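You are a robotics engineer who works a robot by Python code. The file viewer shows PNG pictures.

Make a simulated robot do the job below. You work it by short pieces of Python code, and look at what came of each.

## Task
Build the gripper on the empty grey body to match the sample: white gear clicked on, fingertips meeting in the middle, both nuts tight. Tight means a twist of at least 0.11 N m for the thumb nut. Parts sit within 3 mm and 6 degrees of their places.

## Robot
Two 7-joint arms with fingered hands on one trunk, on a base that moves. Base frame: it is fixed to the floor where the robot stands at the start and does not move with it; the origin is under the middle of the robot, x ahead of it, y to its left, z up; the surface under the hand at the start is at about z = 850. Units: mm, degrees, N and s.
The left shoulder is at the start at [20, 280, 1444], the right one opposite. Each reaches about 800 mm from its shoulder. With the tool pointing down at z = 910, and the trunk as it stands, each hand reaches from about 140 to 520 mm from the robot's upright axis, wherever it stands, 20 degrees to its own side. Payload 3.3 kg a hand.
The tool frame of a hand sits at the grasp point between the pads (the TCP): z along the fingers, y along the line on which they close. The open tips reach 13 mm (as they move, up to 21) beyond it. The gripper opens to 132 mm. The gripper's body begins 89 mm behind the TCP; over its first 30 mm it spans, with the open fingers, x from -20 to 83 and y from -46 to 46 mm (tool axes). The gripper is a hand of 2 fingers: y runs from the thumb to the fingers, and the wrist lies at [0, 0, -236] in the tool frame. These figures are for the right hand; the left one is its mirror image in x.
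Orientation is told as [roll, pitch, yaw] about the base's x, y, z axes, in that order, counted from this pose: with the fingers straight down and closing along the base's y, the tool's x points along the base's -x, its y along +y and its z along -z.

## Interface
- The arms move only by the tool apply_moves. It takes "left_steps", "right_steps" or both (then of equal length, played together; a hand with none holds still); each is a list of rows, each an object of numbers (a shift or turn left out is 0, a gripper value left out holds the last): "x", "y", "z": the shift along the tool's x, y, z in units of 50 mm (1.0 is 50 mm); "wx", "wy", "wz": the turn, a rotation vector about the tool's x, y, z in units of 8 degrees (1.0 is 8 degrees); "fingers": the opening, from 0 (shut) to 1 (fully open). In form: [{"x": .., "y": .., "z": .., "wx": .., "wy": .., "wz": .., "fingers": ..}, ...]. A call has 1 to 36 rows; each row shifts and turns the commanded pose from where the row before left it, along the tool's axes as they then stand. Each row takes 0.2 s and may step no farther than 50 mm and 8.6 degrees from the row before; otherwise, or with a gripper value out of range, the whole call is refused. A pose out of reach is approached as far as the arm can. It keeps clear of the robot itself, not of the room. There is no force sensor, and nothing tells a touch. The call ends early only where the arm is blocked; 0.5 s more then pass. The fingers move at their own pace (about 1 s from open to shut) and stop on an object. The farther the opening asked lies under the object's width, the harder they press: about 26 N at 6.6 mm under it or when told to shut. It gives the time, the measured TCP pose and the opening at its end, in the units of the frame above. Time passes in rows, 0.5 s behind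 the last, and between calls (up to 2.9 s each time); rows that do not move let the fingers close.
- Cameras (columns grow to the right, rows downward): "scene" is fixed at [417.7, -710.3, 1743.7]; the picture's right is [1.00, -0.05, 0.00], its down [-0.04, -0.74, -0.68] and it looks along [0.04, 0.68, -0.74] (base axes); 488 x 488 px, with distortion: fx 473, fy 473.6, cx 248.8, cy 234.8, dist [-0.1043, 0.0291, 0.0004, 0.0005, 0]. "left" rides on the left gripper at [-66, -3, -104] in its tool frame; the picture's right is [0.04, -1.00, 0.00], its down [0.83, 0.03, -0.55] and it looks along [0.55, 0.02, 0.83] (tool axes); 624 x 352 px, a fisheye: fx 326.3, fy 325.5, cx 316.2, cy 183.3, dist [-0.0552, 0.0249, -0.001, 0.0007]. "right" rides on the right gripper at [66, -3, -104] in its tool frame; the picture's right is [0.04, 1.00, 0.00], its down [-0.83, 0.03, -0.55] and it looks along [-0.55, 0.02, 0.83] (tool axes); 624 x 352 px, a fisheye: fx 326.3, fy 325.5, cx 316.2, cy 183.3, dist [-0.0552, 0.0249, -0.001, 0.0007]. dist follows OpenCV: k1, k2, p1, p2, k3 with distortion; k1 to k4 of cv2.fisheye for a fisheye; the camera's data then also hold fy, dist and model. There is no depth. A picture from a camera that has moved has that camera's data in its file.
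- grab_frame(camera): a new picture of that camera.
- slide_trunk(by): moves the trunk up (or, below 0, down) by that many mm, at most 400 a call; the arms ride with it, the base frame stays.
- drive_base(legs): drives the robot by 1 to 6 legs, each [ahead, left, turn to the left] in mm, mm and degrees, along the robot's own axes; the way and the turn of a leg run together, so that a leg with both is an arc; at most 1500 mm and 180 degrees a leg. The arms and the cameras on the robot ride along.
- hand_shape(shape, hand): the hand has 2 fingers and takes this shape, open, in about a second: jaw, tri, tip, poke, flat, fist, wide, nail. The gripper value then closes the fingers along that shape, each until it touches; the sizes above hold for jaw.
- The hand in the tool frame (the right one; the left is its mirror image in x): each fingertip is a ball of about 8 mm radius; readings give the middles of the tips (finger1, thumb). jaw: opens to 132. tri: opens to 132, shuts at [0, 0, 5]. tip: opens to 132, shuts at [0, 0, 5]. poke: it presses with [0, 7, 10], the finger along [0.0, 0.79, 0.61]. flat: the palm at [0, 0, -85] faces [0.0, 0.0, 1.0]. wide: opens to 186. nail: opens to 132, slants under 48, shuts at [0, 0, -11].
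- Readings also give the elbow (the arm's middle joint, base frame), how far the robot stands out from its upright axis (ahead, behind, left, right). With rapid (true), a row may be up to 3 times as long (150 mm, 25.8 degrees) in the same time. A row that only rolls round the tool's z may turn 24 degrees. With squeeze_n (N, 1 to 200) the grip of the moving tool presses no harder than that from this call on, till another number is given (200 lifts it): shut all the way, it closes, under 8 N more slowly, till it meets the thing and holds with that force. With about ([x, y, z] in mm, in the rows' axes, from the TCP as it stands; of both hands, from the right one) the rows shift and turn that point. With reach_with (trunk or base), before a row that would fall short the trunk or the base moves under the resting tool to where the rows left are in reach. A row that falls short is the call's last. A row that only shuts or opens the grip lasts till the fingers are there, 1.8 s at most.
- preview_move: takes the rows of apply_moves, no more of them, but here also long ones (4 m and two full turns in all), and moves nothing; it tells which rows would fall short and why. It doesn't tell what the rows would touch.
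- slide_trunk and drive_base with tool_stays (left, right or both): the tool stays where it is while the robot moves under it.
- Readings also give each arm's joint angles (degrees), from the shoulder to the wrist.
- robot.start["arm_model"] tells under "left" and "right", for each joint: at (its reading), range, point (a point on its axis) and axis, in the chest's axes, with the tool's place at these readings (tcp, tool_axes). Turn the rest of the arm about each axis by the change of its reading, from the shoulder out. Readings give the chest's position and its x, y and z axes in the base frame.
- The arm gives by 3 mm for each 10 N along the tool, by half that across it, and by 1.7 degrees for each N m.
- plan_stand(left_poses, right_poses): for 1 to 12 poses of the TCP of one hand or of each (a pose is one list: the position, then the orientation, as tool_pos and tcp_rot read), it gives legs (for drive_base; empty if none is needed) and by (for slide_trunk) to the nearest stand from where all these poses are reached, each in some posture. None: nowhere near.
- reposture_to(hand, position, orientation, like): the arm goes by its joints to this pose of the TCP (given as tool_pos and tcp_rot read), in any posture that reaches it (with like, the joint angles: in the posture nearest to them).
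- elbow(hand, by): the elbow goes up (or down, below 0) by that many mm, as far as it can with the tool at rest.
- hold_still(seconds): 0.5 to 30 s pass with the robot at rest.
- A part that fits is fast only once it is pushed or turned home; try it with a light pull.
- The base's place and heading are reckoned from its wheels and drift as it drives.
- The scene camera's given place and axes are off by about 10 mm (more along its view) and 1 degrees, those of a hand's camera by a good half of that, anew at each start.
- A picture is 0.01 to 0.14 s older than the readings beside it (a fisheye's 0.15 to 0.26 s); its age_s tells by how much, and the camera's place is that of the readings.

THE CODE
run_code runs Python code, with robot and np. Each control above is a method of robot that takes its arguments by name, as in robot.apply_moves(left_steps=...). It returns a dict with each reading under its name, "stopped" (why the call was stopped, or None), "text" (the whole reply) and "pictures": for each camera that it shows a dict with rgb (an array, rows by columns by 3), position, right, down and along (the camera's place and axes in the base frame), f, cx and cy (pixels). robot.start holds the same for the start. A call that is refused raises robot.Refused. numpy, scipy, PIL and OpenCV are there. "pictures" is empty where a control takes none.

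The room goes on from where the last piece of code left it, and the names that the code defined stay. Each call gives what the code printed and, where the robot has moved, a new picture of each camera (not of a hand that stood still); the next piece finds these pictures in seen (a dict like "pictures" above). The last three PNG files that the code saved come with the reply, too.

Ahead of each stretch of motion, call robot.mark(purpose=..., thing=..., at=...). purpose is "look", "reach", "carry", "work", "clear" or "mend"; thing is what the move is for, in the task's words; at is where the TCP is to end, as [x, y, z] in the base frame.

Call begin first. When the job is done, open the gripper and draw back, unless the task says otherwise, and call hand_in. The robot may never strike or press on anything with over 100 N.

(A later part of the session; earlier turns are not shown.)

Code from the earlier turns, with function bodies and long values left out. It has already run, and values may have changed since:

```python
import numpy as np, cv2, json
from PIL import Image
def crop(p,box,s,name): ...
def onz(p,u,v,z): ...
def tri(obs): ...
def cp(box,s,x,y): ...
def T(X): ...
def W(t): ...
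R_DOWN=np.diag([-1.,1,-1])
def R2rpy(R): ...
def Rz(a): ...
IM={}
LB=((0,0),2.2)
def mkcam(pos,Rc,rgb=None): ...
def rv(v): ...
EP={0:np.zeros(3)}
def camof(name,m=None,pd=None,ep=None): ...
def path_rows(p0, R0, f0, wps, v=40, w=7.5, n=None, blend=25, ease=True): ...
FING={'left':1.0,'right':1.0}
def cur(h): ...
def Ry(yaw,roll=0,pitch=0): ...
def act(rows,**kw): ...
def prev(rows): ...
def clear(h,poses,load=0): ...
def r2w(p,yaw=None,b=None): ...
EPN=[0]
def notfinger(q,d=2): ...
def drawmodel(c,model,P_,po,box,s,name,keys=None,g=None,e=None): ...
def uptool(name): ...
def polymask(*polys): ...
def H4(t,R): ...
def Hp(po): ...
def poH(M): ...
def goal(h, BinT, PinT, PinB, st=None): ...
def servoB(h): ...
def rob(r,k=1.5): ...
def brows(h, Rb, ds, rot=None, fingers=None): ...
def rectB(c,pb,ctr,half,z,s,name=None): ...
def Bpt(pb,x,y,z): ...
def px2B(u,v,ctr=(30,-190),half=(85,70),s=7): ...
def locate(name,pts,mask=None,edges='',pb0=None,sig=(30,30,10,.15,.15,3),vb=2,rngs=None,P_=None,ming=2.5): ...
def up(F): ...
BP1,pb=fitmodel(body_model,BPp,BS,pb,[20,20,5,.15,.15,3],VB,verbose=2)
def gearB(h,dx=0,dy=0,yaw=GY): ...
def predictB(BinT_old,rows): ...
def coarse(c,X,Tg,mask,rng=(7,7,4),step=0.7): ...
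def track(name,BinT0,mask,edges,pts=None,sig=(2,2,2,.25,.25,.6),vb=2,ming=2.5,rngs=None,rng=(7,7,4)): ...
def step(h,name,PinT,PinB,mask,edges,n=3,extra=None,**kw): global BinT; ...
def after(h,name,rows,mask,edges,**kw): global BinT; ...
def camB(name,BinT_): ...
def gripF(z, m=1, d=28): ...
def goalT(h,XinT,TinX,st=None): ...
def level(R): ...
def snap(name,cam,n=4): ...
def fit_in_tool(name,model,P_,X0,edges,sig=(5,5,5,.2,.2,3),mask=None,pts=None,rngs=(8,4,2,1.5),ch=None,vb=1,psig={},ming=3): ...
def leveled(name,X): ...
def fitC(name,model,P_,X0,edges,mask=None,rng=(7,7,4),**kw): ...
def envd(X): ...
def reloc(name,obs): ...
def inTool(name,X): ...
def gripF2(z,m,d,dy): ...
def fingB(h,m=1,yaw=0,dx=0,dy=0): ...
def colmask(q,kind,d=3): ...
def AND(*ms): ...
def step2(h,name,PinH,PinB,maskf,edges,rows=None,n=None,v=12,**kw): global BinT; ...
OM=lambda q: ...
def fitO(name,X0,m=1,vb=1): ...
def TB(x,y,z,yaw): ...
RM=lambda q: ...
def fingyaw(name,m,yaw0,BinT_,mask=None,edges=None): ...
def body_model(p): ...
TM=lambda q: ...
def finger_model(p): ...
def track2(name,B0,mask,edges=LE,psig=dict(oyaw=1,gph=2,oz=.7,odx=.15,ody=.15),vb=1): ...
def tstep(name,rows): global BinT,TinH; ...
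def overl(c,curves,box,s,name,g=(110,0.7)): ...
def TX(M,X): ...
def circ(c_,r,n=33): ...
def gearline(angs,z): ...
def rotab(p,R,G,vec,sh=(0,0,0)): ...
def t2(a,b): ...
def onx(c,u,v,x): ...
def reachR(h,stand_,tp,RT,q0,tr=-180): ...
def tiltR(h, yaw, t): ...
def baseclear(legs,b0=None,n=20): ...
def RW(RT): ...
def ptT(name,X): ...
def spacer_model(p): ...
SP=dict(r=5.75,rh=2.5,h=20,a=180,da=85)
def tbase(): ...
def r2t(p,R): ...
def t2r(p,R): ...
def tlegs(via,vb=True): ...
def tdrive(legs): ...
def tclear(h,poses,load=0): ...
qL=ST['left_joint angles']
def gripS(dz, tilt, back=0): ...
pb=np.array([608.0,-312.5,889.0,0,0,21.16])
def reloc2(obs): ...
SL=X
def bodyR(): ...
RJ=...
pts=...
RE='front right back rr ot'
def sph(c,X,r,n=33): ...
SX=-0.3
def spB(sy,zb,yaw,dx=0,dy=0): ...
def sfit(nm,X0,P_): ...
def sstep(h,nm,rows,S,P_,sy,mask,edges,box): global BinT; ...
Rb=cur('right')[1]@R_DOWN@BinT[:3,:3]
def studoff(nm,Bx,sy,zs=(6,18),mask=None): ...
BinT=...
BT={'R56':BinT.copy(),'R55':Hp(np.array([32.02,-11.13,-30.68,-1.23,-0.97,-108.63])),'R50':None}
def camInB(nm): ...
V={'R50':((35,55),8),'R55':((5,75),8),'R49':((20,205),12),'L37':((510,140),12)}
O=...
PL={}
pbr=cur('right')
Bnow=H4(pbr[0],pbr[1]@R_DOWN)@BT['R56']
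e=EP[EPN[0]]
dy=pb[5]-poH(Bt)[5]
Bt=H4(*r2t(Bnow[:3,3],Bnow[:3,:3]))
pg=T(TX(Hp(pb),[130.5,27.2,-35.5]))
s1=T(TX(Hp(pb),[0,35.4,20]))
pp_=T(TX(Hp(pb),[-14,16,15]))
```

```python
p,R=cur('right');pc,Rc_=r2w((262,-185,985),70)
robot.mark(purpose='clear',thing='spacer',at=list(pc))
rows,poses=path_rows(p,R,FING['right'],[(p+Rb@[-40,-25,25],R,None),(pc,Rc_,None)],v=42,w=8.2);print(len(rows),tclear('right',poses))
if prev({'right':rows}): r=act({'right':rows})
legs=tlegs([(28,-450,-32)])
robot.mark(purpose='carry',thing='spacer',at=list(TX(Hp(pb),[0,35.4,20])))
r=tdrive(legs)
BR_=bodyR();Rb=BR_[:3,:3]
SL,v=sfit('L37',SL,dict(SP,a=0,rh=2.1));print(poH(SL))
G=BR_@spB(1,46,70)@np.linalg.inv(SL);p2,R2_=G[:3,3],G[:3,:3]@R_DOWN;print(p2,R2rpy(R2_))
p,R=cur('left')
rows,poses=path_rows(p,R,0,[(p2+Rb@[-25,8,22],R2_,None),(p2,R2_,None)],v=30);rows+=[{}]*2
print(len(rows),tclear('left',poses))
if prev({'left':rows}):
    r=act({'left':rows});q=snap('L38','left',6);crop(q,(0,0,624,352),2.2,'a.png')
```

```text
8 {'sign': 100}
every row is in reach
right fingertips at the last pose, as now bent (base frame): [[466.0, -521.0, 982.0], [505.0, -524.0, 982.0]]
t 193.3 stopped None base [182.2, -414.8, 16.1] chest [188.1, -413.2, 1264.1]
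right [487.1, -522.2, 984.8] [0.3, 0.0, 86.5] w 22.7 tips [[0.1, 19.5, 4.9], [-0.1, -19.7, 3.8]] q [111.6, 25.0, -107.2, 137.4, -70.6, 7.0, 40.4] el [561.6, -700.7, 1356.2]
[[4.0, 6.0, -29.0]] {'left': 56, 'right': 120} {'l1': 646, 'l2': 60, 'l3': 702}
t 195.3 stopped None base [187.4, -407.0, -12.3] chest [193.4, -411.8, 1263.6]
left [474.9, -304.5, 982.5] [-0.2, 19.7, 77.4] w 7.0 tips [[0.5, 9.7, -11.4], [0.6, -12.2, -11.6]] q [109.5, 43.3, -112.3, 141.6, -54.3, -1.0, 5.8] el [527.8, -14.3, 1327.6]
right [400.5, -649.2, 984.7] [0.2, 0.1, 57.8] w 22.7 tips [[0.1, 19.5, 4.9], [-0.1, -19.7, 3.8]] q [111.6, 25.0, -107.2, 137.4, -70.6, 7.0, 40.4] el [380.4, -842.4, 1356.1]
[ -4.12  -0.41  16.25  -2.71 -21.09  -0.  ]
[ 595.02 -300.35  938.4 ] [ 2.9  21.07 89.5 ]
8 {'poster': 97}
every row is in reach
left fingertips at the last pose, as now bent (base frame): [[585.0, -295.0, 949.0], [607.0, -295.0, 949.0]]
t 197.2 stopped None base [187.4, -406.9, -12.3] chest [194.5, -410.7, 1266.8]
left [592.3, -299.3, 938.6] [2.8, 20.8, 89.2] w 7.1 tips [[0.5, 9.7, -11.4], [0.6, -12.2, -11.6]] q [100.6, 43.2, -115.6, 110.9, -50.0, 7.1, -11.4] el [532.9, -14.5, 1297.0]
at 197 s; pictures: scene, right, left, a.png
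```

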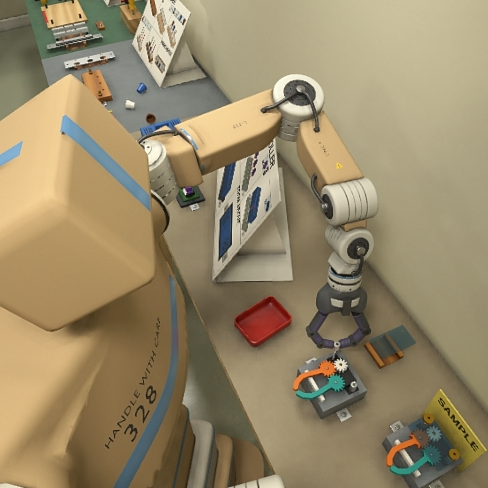

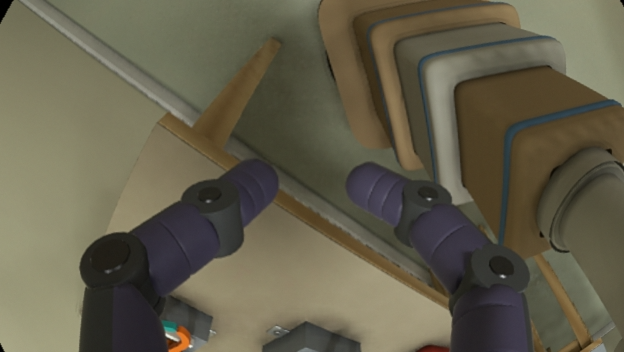

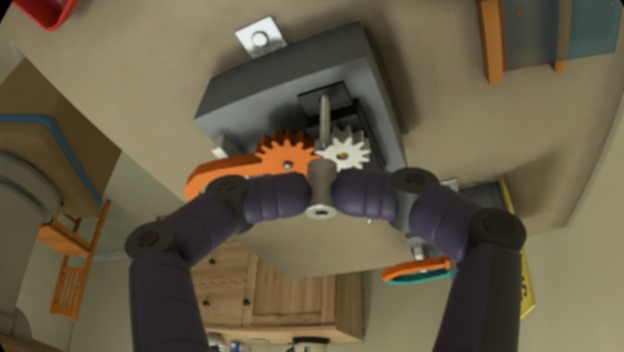

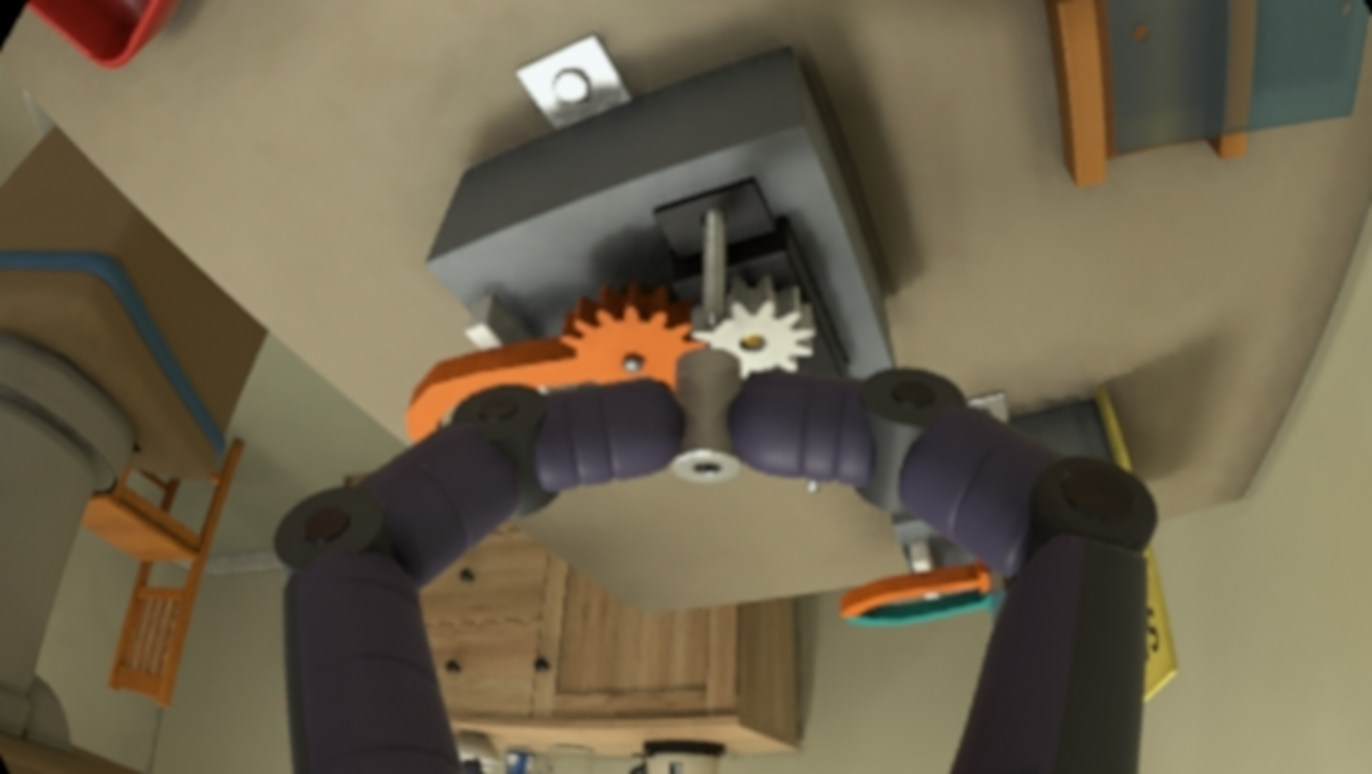

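```python
BP1.update(oyaw=-2.2)
LS=polymask([(125,352),(122,240),(205,185),(215,172),(245,170),(305,168),(305,156),(338,156),(338,165),(400,165),(435,165),(440,185),(528,220),(525,352),(430,352),(440,260),(400,235),(335,225),(300,225),(240,240),(200,275),(215,352)])
pts={'cbl':cp(*LB,806,123),'cfl':cp(*LB,428,263),'dbl':cp(*LB,790,47),'dfl':cp(*LB,466,171),'g':cp(*LB,752,342),'p1':cp(*LB,633,365),'s2':cp(*LB,812,488)}
LE2='front left back dl tl gear ot'
po,BinT,vv=locate('L38',pts,LS,LE2,pb0=pb)
SPL=dict(SP,a=0,rh=2.1)
SL,v=sfit('L38',SL,SPL);print(poH(SL),(np.linalg.inv(SL)@[0,0,11.2,1])[:3])
M=np.linalg.inv(BinT)@SL;print('spacer',poH(M),'bottom',(M@[0,0,-20,1])[:3]-[SX,BP1['sy'],0]);off=studoff('L38',BinT,1,(6,25))
drawmodel(vv['cf'],body_model,BP1,po,(180,10,430,240),4.0,'a.png',keys=LE2.split());
c=uptool('L38');overl(c,[(sph(c,TX(BinT,[SX,BP1['sy'],33]),2),'red'),(TX(BinT,circ((SX,BP1['sy'],3),2)),'red')]+[(TX(SL,spacer_model(SPL)[1][k][0]),'lime') for k in('top','bot')],(285,80,360,230),7,'b.png',g=(255,1))
```

```text
L38 [ 0. -0.  0. -0.  0. -0.] {'.cbl': [0.5, 1.2], '.cfl': [-1.4, -0.2], '.dbl': [0.6, -0.8], '.dfl': [-1.2, -0.1], '.g': [0.5, 0.1], '.p1': [0.1, 0.6], '.s2': [1.2, 1.0], 'front': (5, -0.0), 'left': (10, -0.11), 'back': (9, 0.23), 'dl': (10, -0.33), 'tl': (0, None), 'gear': (48, -0.26), 'ot': (39, 0.13)}
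pose [ 607.   -312.08  888.98    0.04   -0.13   21.81] sd [0.05 0.14 0.15 0.11 0.09 0.1 ] cost 66.5
[ -5.42  -0.73  15.17  -3.17 -24.68  -0.  ] [ 3.27  1.05 -5.82]
spacer [-1.22 35.41 65.33 -0.46 -3.76 68.93] bottom [-0.3   1.1  45.37]
stud edges [ 0.   -0.22] offset [ 0.1  -0.04 -0.  ]
at 197 s; pictures: a.png, b.png
```

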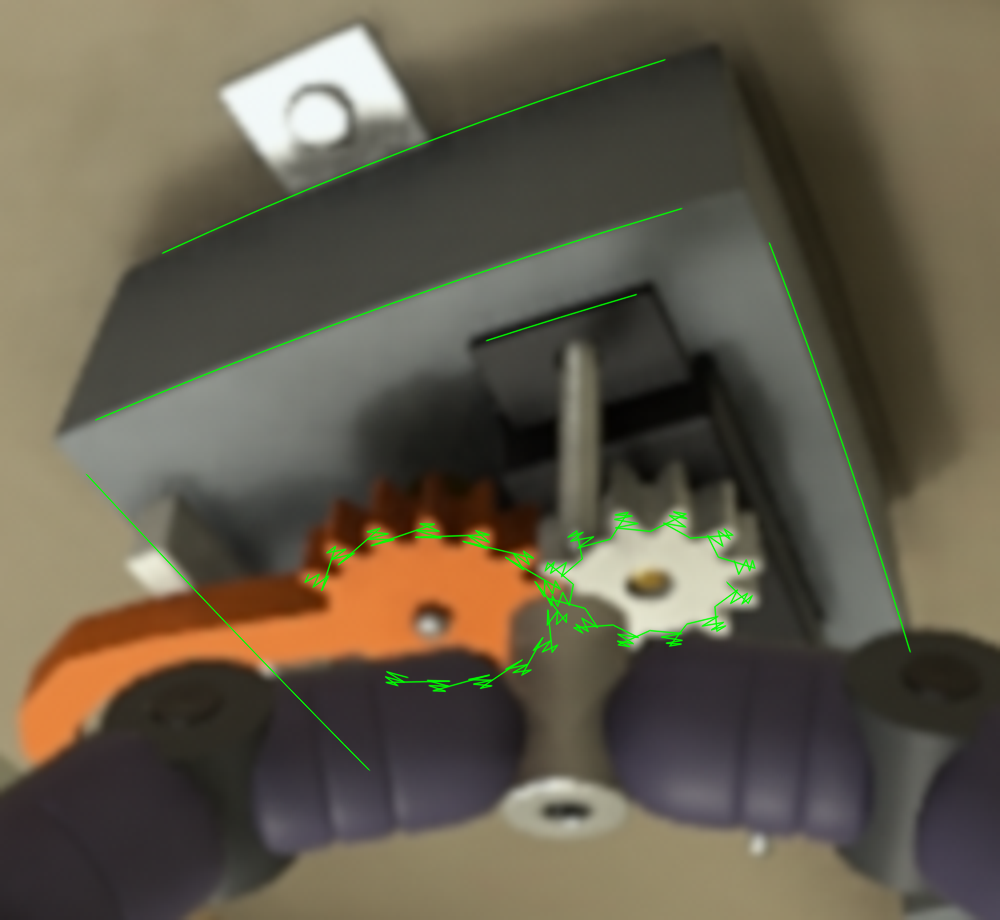

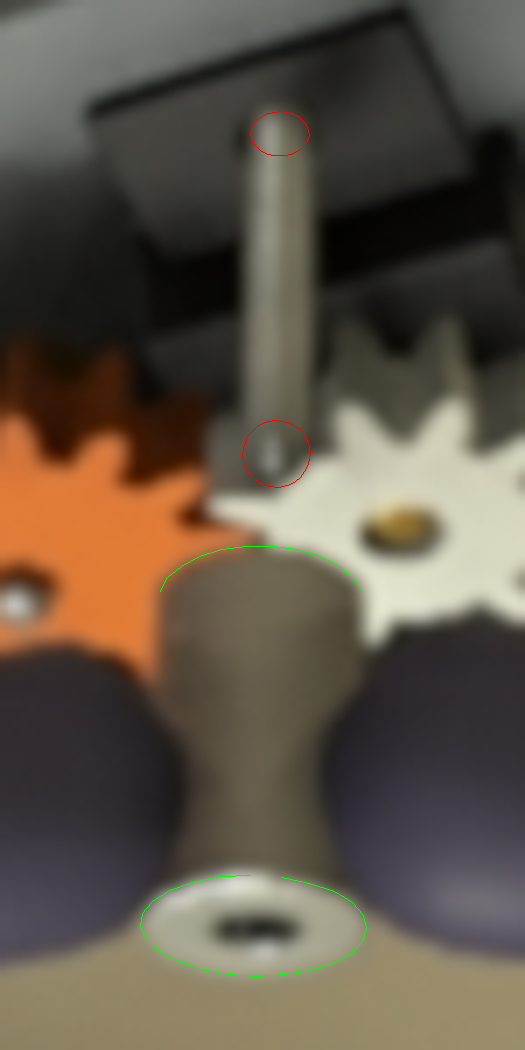

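```python
SL0=Hp(np.array([-3.5,-0.5,17.0,-2.6,-21,0]))
def sfit(nm,X0,P_):
    if IM[nm]['cam']=='left':
        X,v=fitC(nm,spacer_model,P_,X0,['top','bot','hole'],sig=(.25,2,.7,3,4,.01),rng=(0.01,1.4,1.4),vb=0,mask=notfinger(IM[nm]),ming=2,psig=dict(r=.4,h=.4,rh=.3))
    else: X,v=fitC(nm,spacer_model,P_,X0,['top','bot','hole'],sig=(.5,2,.7,4,6,.01),rng=(1,1.4,1.4),vb=0,mask=notfinger(IM[nm]),ming=2)
    return X,v
SL,v=sfit('L38',SL0,SPL);print(poH(SL),v['P'])
M=np.linalg.inv(BinT)@SL;print('spacer',poH(M));d=np.array([SX+0.1,BP1['sy'],37.5])-(M@[0,0,-20,1])[:3];print(d)
Rb=cur('left')[1]@R_DOWN@BinT[:3,:3]
SL1=sstep('left','L39',brows('left',Rb,[d*.3,d*.4,d*.3])+[{}]*3,SL,SPL,1,LS,LE2,(250,70,400,230));off=studoff('L39',BinT,1,(6,25))
```

```text
[ -3.64  -0.72  17.36  -3.14 -24.23  -0.  ] {'r': np.float64(5.534761999403025), 'rh': np.float64(1.852969082764868), 'h': np.float64(19.636243103699854), 'a': 0, 'da': 85}
spacer [-0.29 37.68 66.74 -0.43 -3.3  68.95]
[-0.46 -3.23 -9.28]
t 198.4 stopped None base [187.4, -406.9, -12.3] chest [194.7, -410.7, 1266.8]
left [593.7, -303.0, 929.3] [2.8, 20.8, 89.2] w 7.1 tips [[0.5, 9.7, -11.4], [0.6, -12.2, -11.6]] q [99.0, 42.3, -115.8, 109.7, -49.1, 6.3, -12.0] el [533.3, -19.2, 1293.2]
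pose [-12.77 -16.05 -47.01  18.72  -9.47 -71.27] sd [0.09 0.06 0.21 0.14 0.13 0.1 ] cost 31.7
error [-0.08 -0.61  0.12] in hand [ -3.7   -0.74  17.29  -2.42 -24.88   0.  ] 
spacer [-0.85 33.76 57.54  0.13 -4.12 69.05] bottom - stud [-0.08 -0.35 37.59]
stud edges [ 0.04 -0.09] offset [ 0.02 -0.01 -0.  ]
at 198 s; pictures: scene, left, a.png
```

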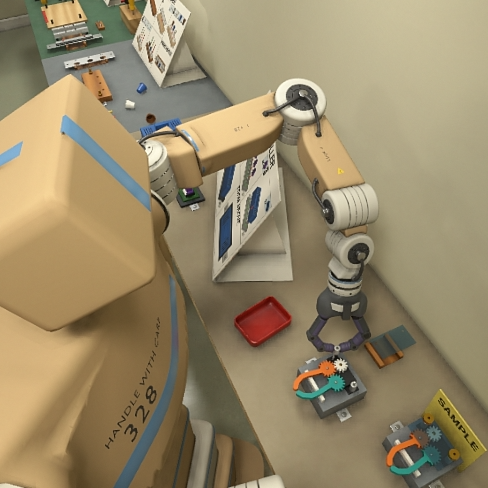

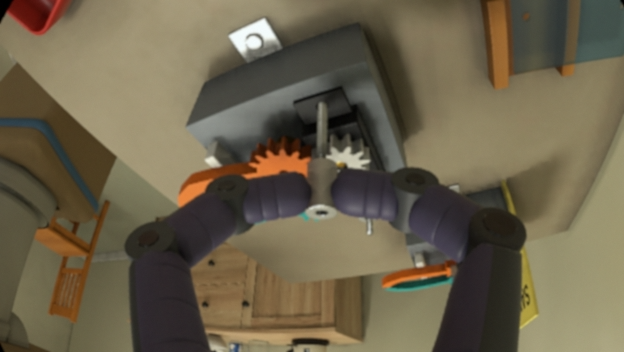

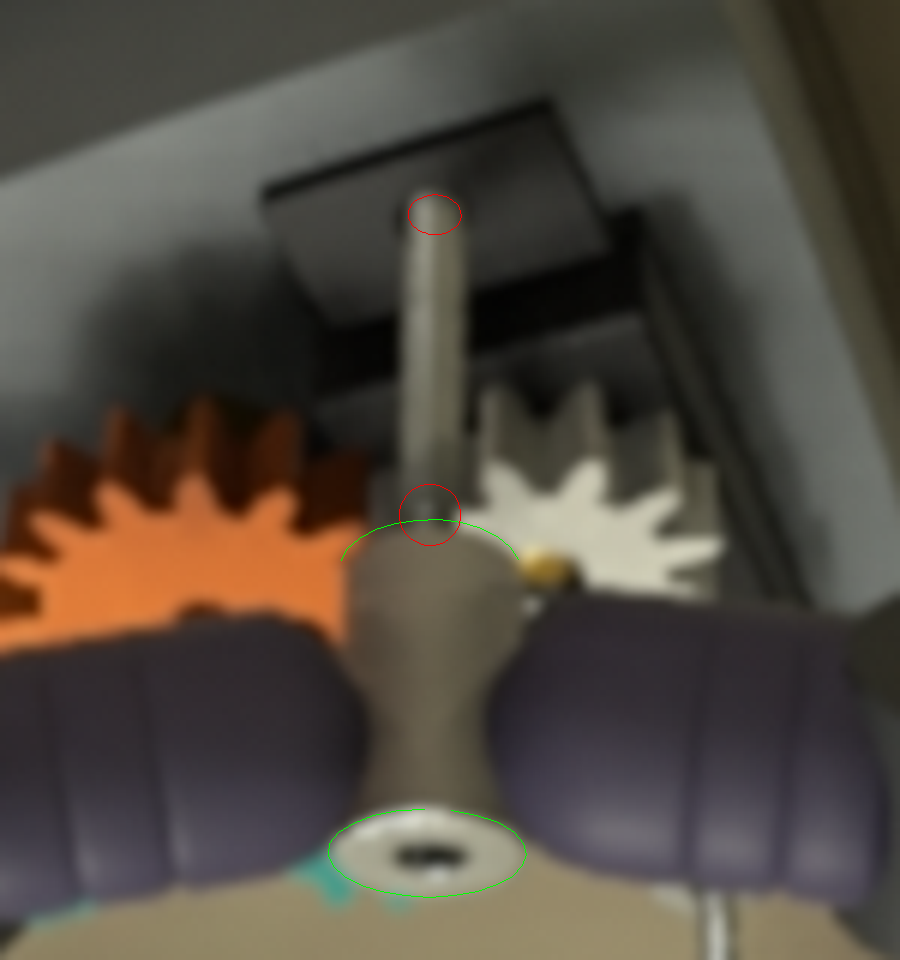

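```python
SL=SL1
SL1=sstep('left','L40',brows('left',Rb,[(0.3,0.8,-1.5),(0,0,-2.0),(0,0,-2.0),(0,0,-2.5)])+[{}]*3,SL,SPL,1,LS,LE2,(250,70,400,230));off=studoff('L40',BinT,1,(6,20))
```

```text
t 199.9 stopped None base [187.4, -406.9, -12.3] chest [194.0, -410.6, 1266.8]
left [594.6, -302.8, 922.5] [2.8, 20.8, 89.2] w 7.1 tips [[0.0, 10.2, -12.5], [0.6, -12.2, -11.6]] q [98.1, 42.2, -116.0, 108.9, -48.6, 5.9, -12.8] el [536.1, -18.8, 1287.5]
pose [-16.05 -15.25 -41.93  18.91  -9.17 -71.24] sd [0.1  0.07 0.24 0.15 0.15 0.11] cost 17.3
error [0.32 0.35 1.93] in hand [ -3.84  -0.76  17.23  -3.08 -28.37   0.  ] 
spacer [-0.24 34.78 51.48 -0.85 -7.53 69.01] bottom - stud [ 1.28  1.64 31.65]
stud edges [ 0.19 -0.06] offset [-0.06  0.02  0.  ]
at 200 s; pictures: scene, left, a.png
```

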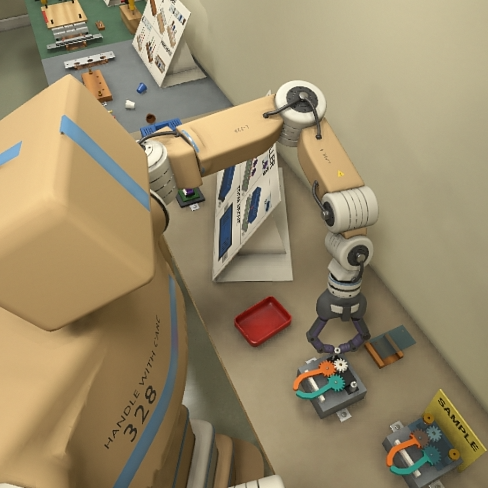

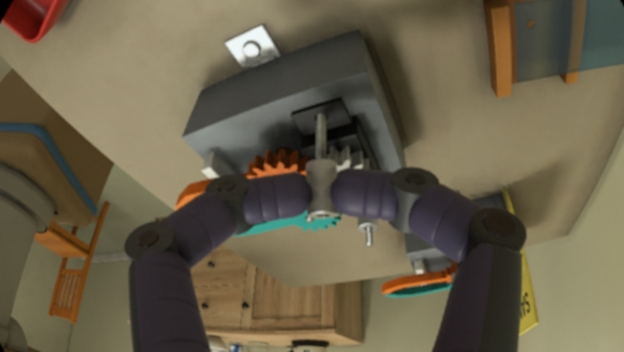

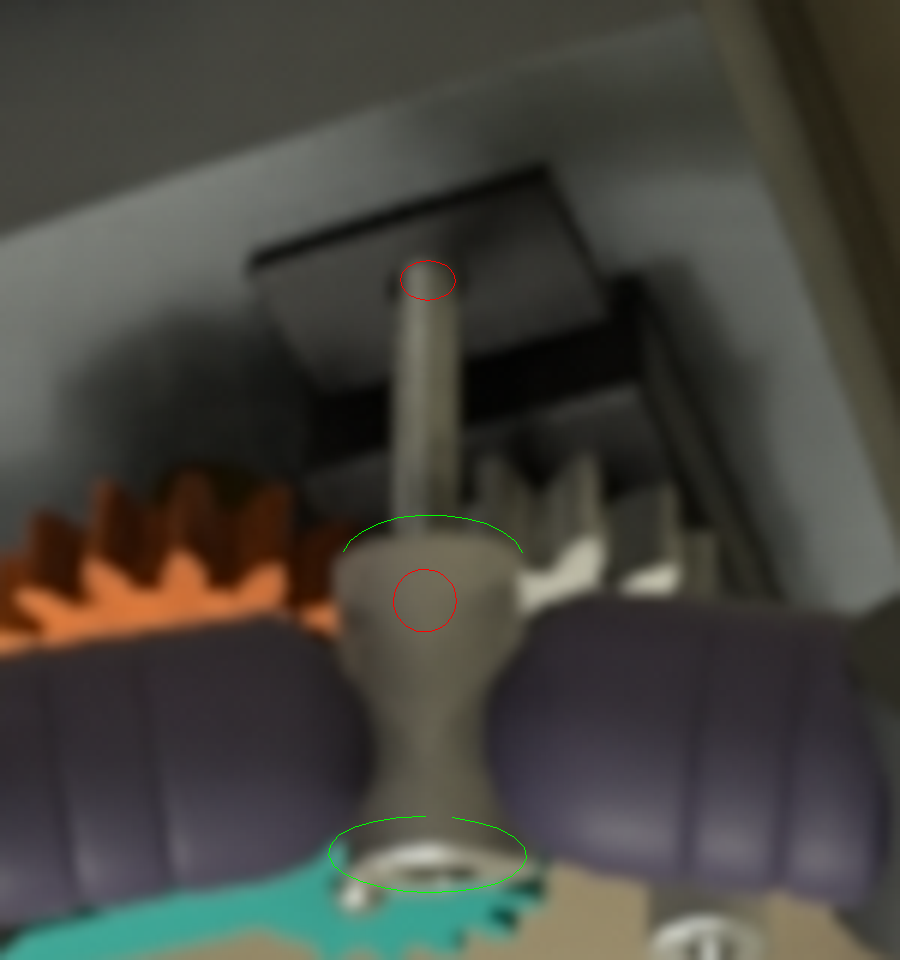

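```python
q=snap('L40b','left',16);c=uptool('L40b')
P_=dict(SPL,r=5.8,h=20,rh=2.3,da=85)
piv=np.array([0,0,11.3])
out=[]
for dp in (-6,-10,-14,-18):
    X0=H4(piv,np.eye(3))@H4([0,0,0],rv([0,dp,0]))@H4(-piv,np.eye(3))@Hp(np.array([-3.6,-0.7,17.2,-2.6,-23,0]))
    overl(c,[(TX(X0,circ((0,0,0),5.8)),'lime'),(TX(X0,circ((0,0,0),2.3)),'lime'),(TX(X0,circ((0,0,-20),5.8)),'lime'),(TX(X0,circ((0,0,-20),2.3)),'yellow'),(sph(c,TX(BinT,[SX,BP1['sy'],33]),2),'red')],(295,145,345,230),9,'a.png',g=(220,.9));out.append(np.array(Image.open('a.png')))
    M=np.linalg.inv(BinT)@X0;print(dp,poH(M),(M@[0,0,-20,1])[:3]-[SX,BP1['sy'],0])
Image.fromarray(np.hstack(out)).save('a.png')
out=[]
for nm in ['L37','L39','L40b']:
    overl(uptool(nm),[],(295,145,345,230),10,'b.png',g=(220,.9));out.append(np.array(Image.open('b.png')))
Image.fromarray(np.hstack(out)).save('b.png')
```

```text
-6 [-0.48 34.34 51.19 -0.37 -8.16 68.98] [ 0.96  1.48 31.39]
-10 [ -0.65  33.92  51.04  -0.34 -12.16  68.82] [ 1.29  2.33 31.49]
-14 [ -0.81  33.5   50.85  -0.3  -16.16  68.66] [ 1.61  3.18 31.64]
-18 [ -0.97  33.1   50.64  -0.25 -20.15  68.49] [ 1.94  4.01 31.86]
at 200 s; pictures: a.png, b.png
```

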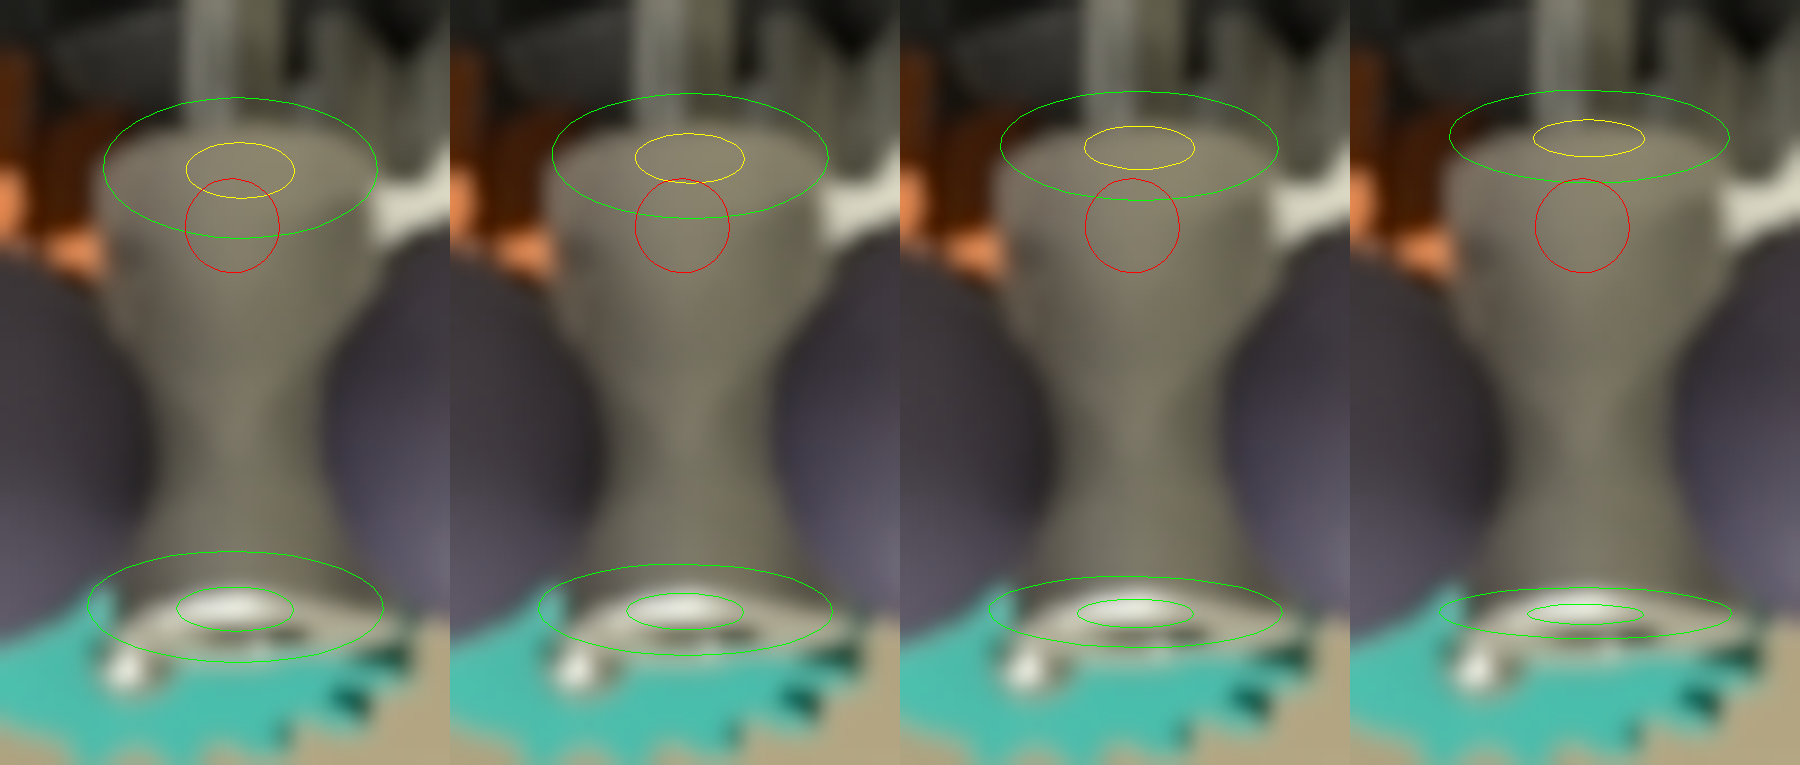

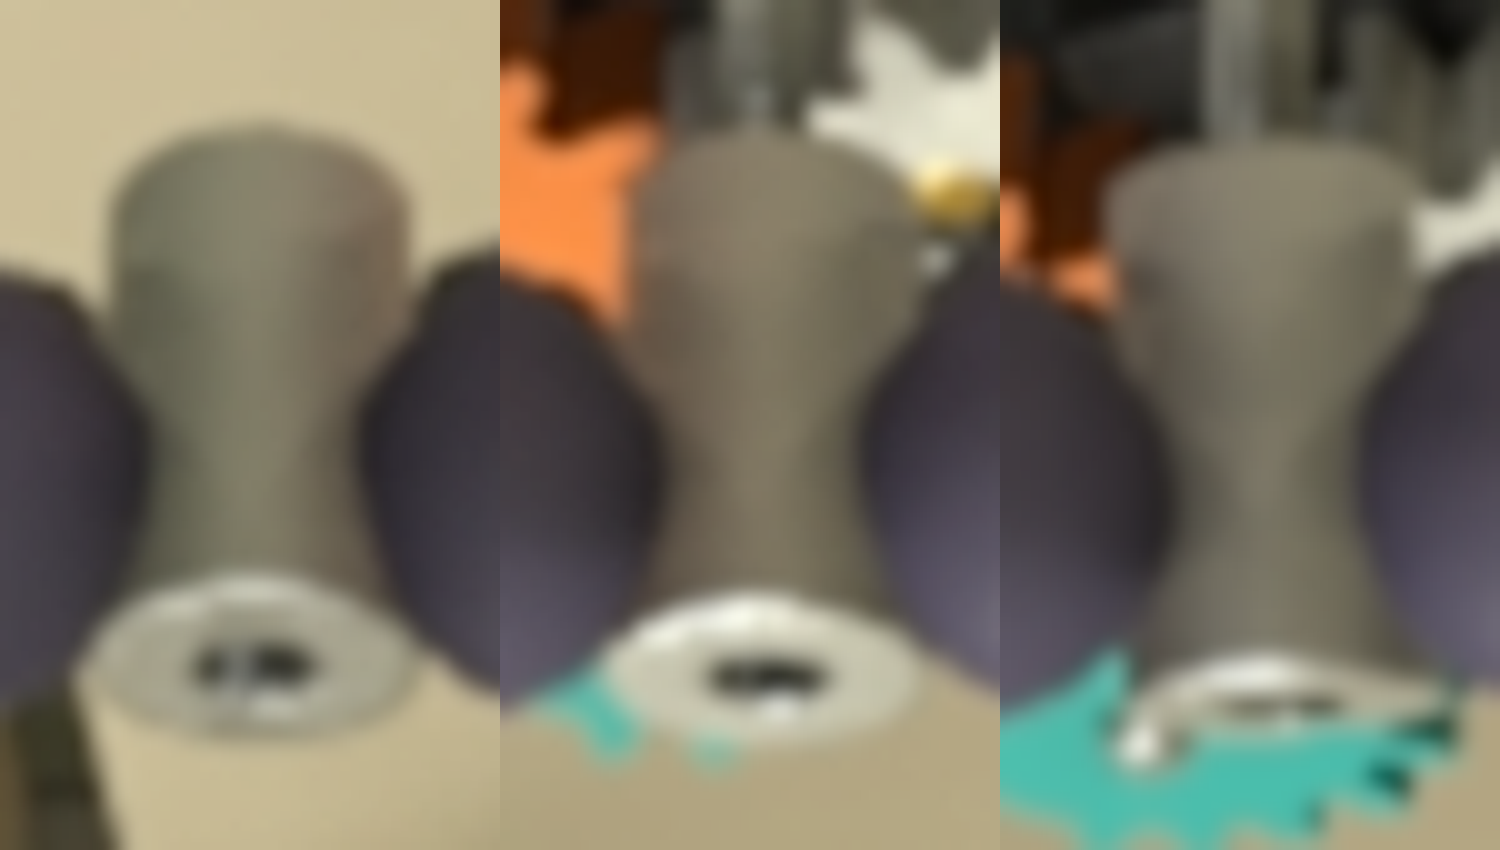

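```python
robot.mark(purpose='mend',thing='spacer',at=list(cur('left')[0]))
dv=Rz(69)@[1,0,0]
rows=brows('left',Rb,[dv*1.2+[0,0,0.8],dv*1.3,dv*1.2+[0,0,0.2]])+[{}]*3
r=act({'left':rows});q=snap('L41','left',12);B0=predictB(BinT,rows);BinT,vv=track('L41',B0,LS,LE2,vb=1)
print('error',(np.linalg.inv(BinT)-np.linalg.inv(B0))[:3,3],'ball centre - stud',TX(np.linalg.inv(BinT),[0,0,11.3])-[SX,BP1['sy'],0])
out=[]
for nm in ['L39','L40b','L41']:
    overl(uptool(nm),[],(295,145,345,230),10,'b.png',g=(220,.9));out.append(np.array(Image.open('b.png')))
Image.fromarray(np.hstack(out)).save('b.png')
```

```text
t 201.2 stopped None base [187.4, -407.0, -12.3] chest [194.5, -410.9, 1266.8]
left [595.1, -298.1, 923.8] [2.8, 20.8, 89.2] w 6.8 tips [[0.0, 10.2, -12.5], [-0.1, -12.9, -11.6]] q [98.2, 42.8, -116.1, 109.2, -48.7, 5.9, -13.2] el [533.9, -17.3, 1284.1]
pose [-18.68 -15.2  -43.3   18.83  -9.33 -71.12] sd [0.12 0.08 0.31 0.15 0.17 0.13] cost 9.8
error [-0.04 -0.76 -0.61] ball centre - stud [ 0.92  3.73 44.99]
at 201 s; pictures: scene, b.png
```

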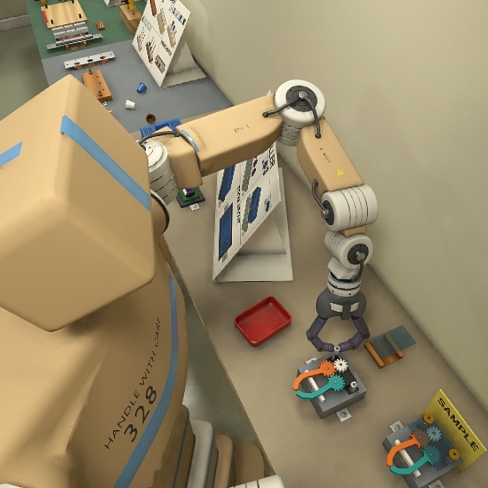

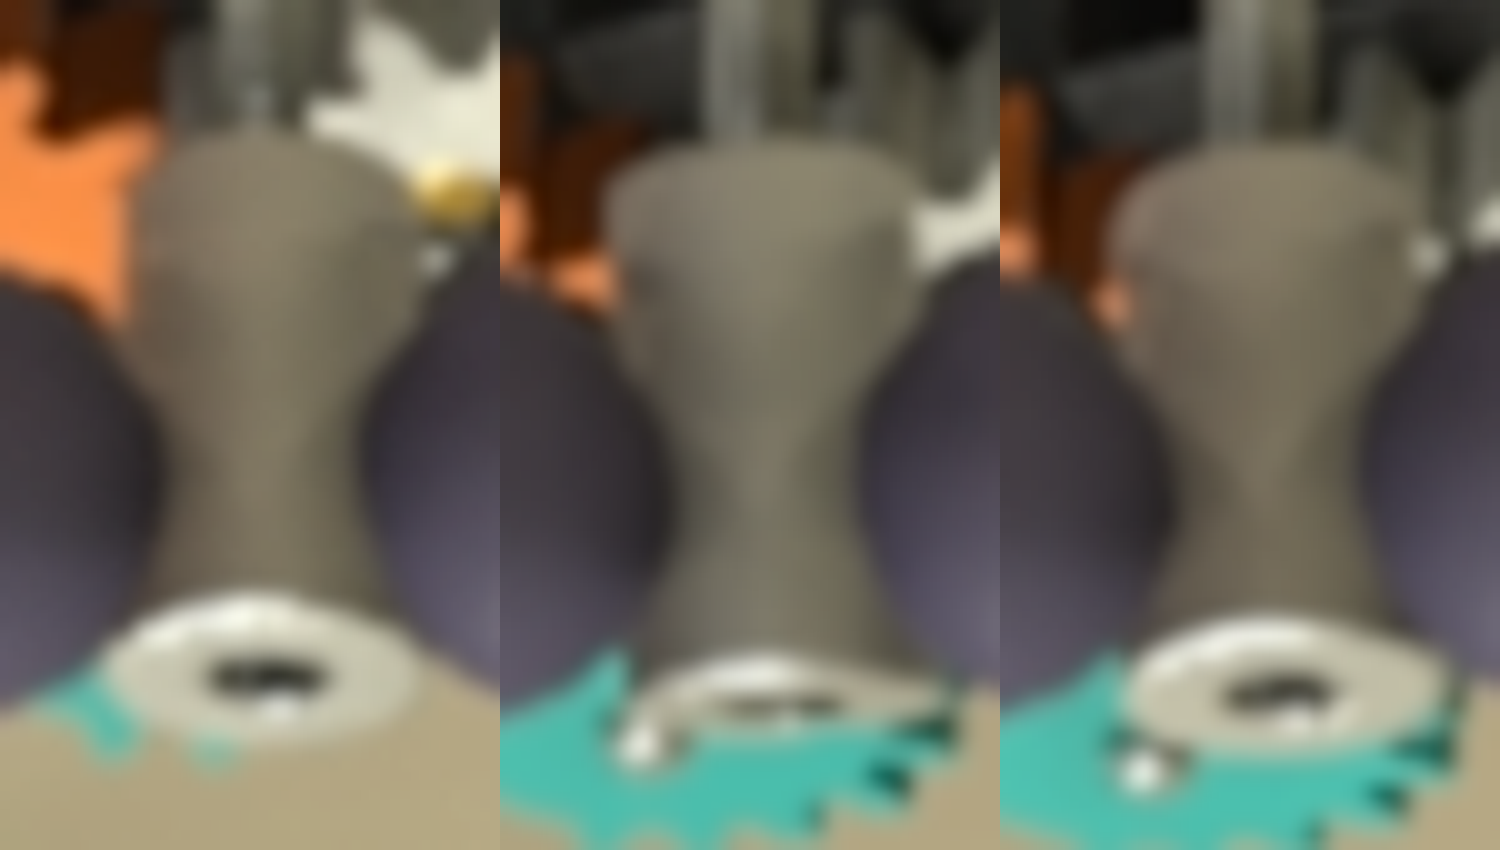

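```python
robot.mark(purpose='carry',thing='spacer',at=list(cur('left')[0]-[0,0,20]))
yv=Rz(69)@[0,1,0]
rows=brows('left',Rb,[dv*1.0+yv*0.6+[0,0,-0.5],dv*0.2+[0,0,-2],[0,0,-2.2],[0,0,-2.3]])+[{}]*3
def lstep(nm,rows,prevn):
    global BinT
    r=act({'left':rows});q=snap(nm,'left',8);B0=predictB(BinT,rows);BinT,vv=track(nm,B0,LS,LE2,vb=1)
    print('error',(np.linalg.inv(BinT)-np.linalg.inv(B0))[:3,3],'ball centre - stud',TX(np.linalg.inv(BinT),[0,0,11.3])-[SX,BP1['sy'],0])
    out=[]
    for n in prevn+[nm]:
        overl(uptool(n),[],(295,125,345,235),9,'b.png',g=(220,.9));out.append(np.array(Image.open('b.png')))
    Image.fromarray(np.hstack(out)).save('b.png')
lstep('L42',rows,['L37','L41'])
```

```text
t 202.7 stopped None base [187.4, -406.9, -12.3] chest [194.3, -410.9, 1266.8]
left [594.4, -297.2, 915.1] [2.8, 20.8, 89.2] w 6.5 tips [[0.2, 10.1, -11.2], [-0.2, -12.1, -11.5]] q [97.1, 42.8, -116.4, 108.6, -48.0, 5.3, -14.1] el [532.0, -16.6, 1281.0]
pose [-22.67 -14.83 -36.04  18.81  -9.71 -71.18] sd [0.15 0.1  0.5  0.17 0.22 0.14] cost 9.0
error [ 0.74 -0.28 -1.2 ] ball centre - stud [ 1.65  4.78 36.78]
at 203 s; pictures: scene, left, b.png
```

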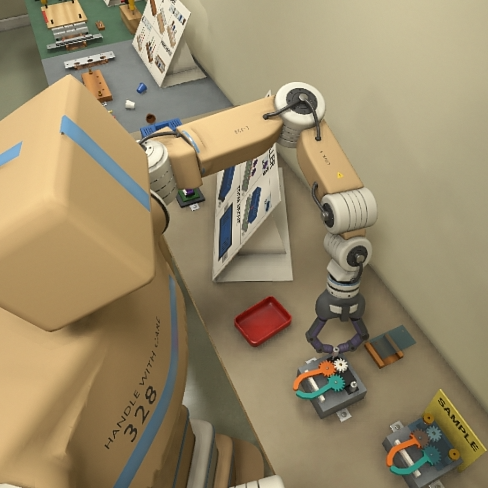

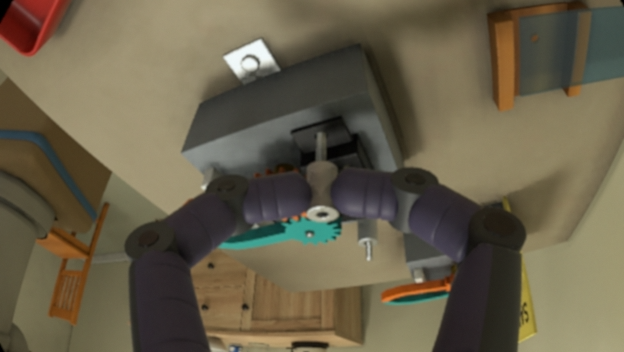

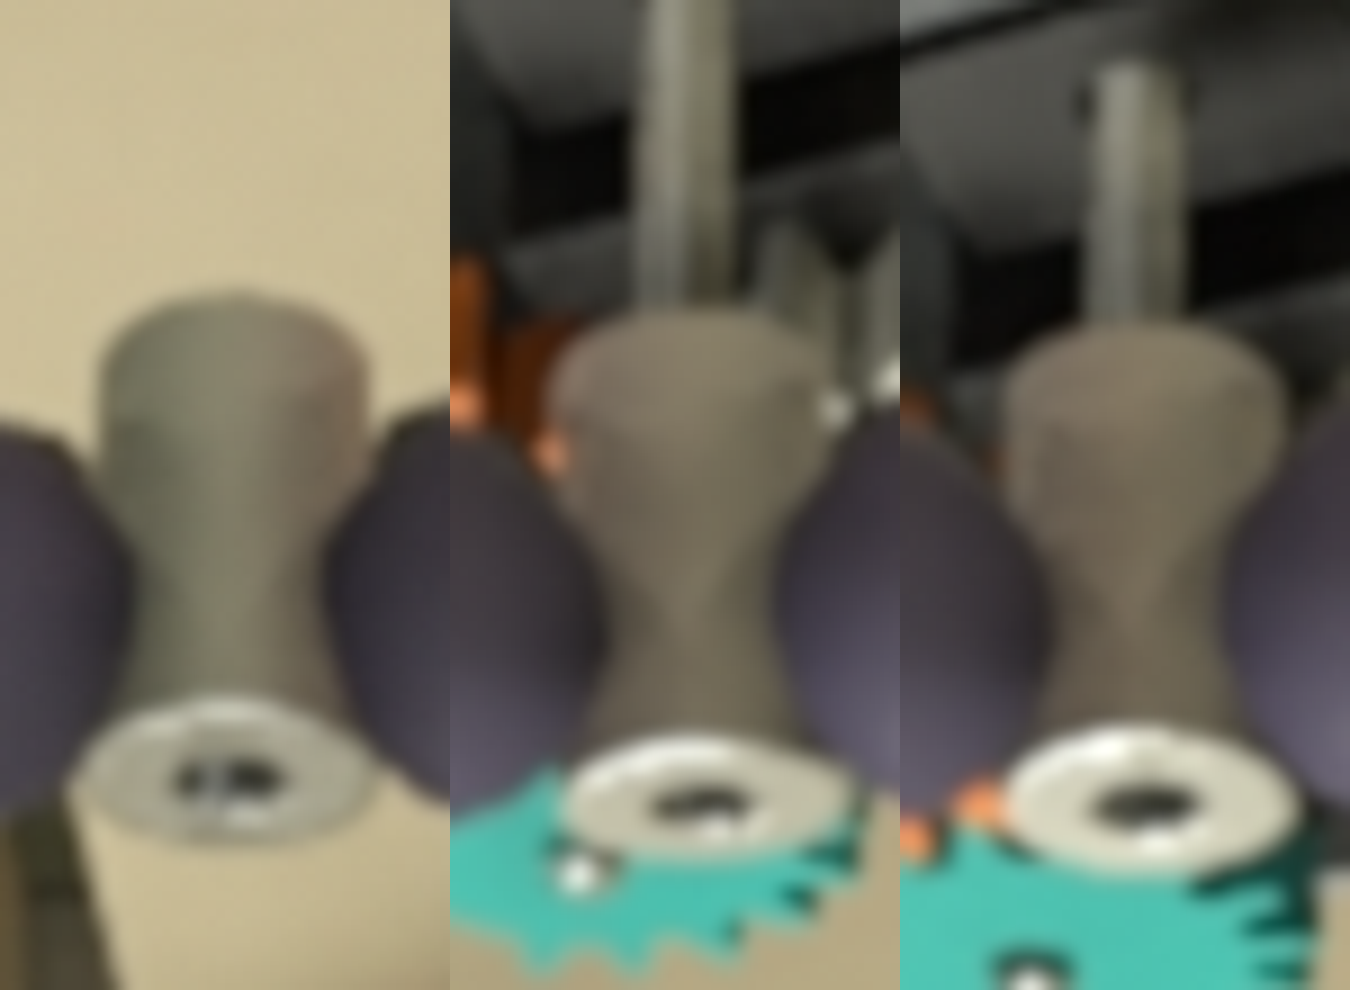

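```python
lstep('L43',brows('left',Rb,[(-0.3,0.1,-3),(0,0,-4.5),(0,0,-4)])+[{}]*2,['L42'])
```

```text
t 203.8 stopped None base [187.5, -406.9, -12.3] chest [194.6, -410.8, 1266.8]
left [593.5, -297.7, 905.1] [2.8, 20.8, 89.2] w 6.5 tips [[0.2, 10.1, -11.2], [-0.3, -12.5, -11.6]] q [95.3, 42.4, -116.8, 107.5, -46.9, 4.4, -15.1] el [535.9, -16.9, 1275.2]
pose [-26.39 -15.03 -24.98  18.86 -10.   -71.17] sd [0.14 0.07 0.19 0.13 0.19 0.14] cost 31.8
error [-0.44 -0.26 -0.16] ball centre - stud [ 0.97  4.62 25.11]
at 204 s; pictures: scene, left, b.png
```

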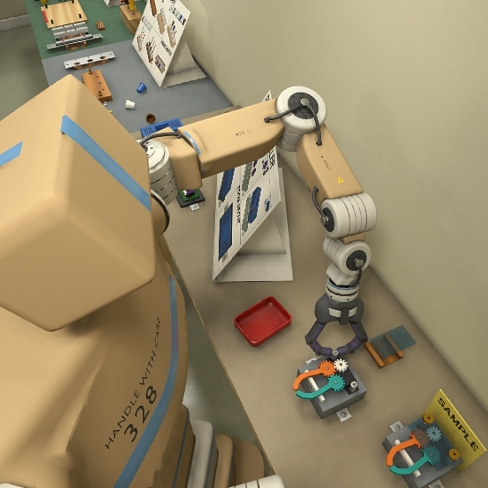

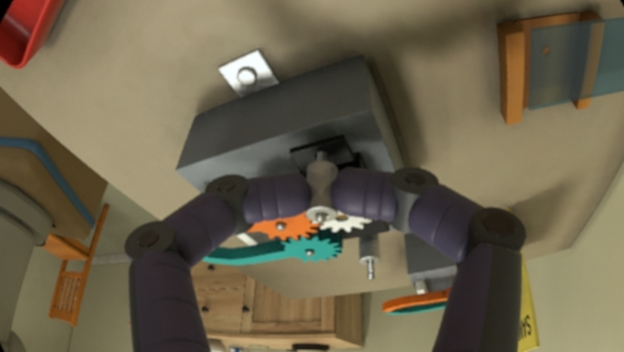

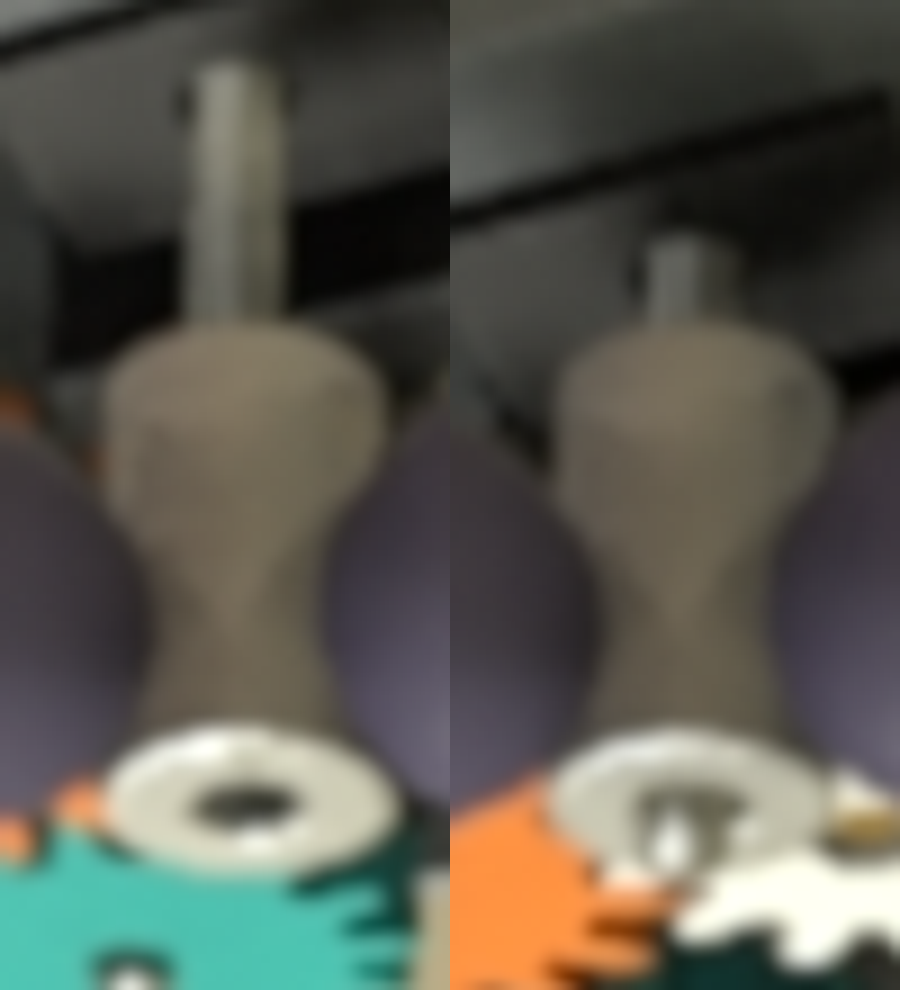

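```python
p,R=cur('left');Bn=H4(p,R@R_DOWN)@BinT;print(poH(Bn)-poH(bodyR()))
robot.mark(purpose='clear',thing='spacer',at=list(p+[0,0,40]))
rows=[{'fingers':0.17},{}]+path_rows(p,R,0.17,[(p+[0,0,18],R,None),(p+Rb@[4,4,42],R,None)],v=20)[0]
r=act({'left':rows},squeeze_n=16);q=snap('L44','left',4);crop(q,(220,60,420,260),4,'a.png')
Bl=H4(Bn[:3,3],Rz(poH(Bn)[5]))
def TBr(x,y,z,yaw,tilt=0): G=Bl@H4([x,y,z],Rz(yaw)@rv([0,tilt,0]));return G[:3,3],G[:3,:3]@R_DOWN
p,R=cur('left');p2,R2_=TBr(128,27.2,8,180)
robot.mark(purpose='reach',thing='plate',at=list(TBr(130,27.2,-35,180)[0]))
rows,poses=path_rows(p,R,0.17,[(*TBr(85,32,62,140,7),0.4),(p2,R2_,0.5)],v=30,w=8.2);rows+=[{}]*2
print(len(rows),tclear('left',poses));ok=prev({'left':rows})
```

```text
[-0.97  0.25  1.45  0.11 -0.38  0.77]
t 206.3 stopped None base [187.4, -407.0, -12.3] chest [194.6, -410.6, 1266.8]
left [597.5, -292.1, 947.3] [2.7, 20.8, 89.2] w 21.8 tips [[0.1, 19.4, -10.9], [0.8, -20.1, -10.4]] q [101.1, 44.7, -114.3, 110.6, -51.8, 8.4, -12.6] el [528.1, -9.2, 1297.0]
18 {'poster': 96, 'wall': 41, 'sign': 88}
every row is in reach
left fingertips at the last pose, as now bent (base frame): [[724.0, -281.0, 908.0], [711.0, -244.0, 908.0]]
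at 206 s; pictures: scene, left, a.png
```

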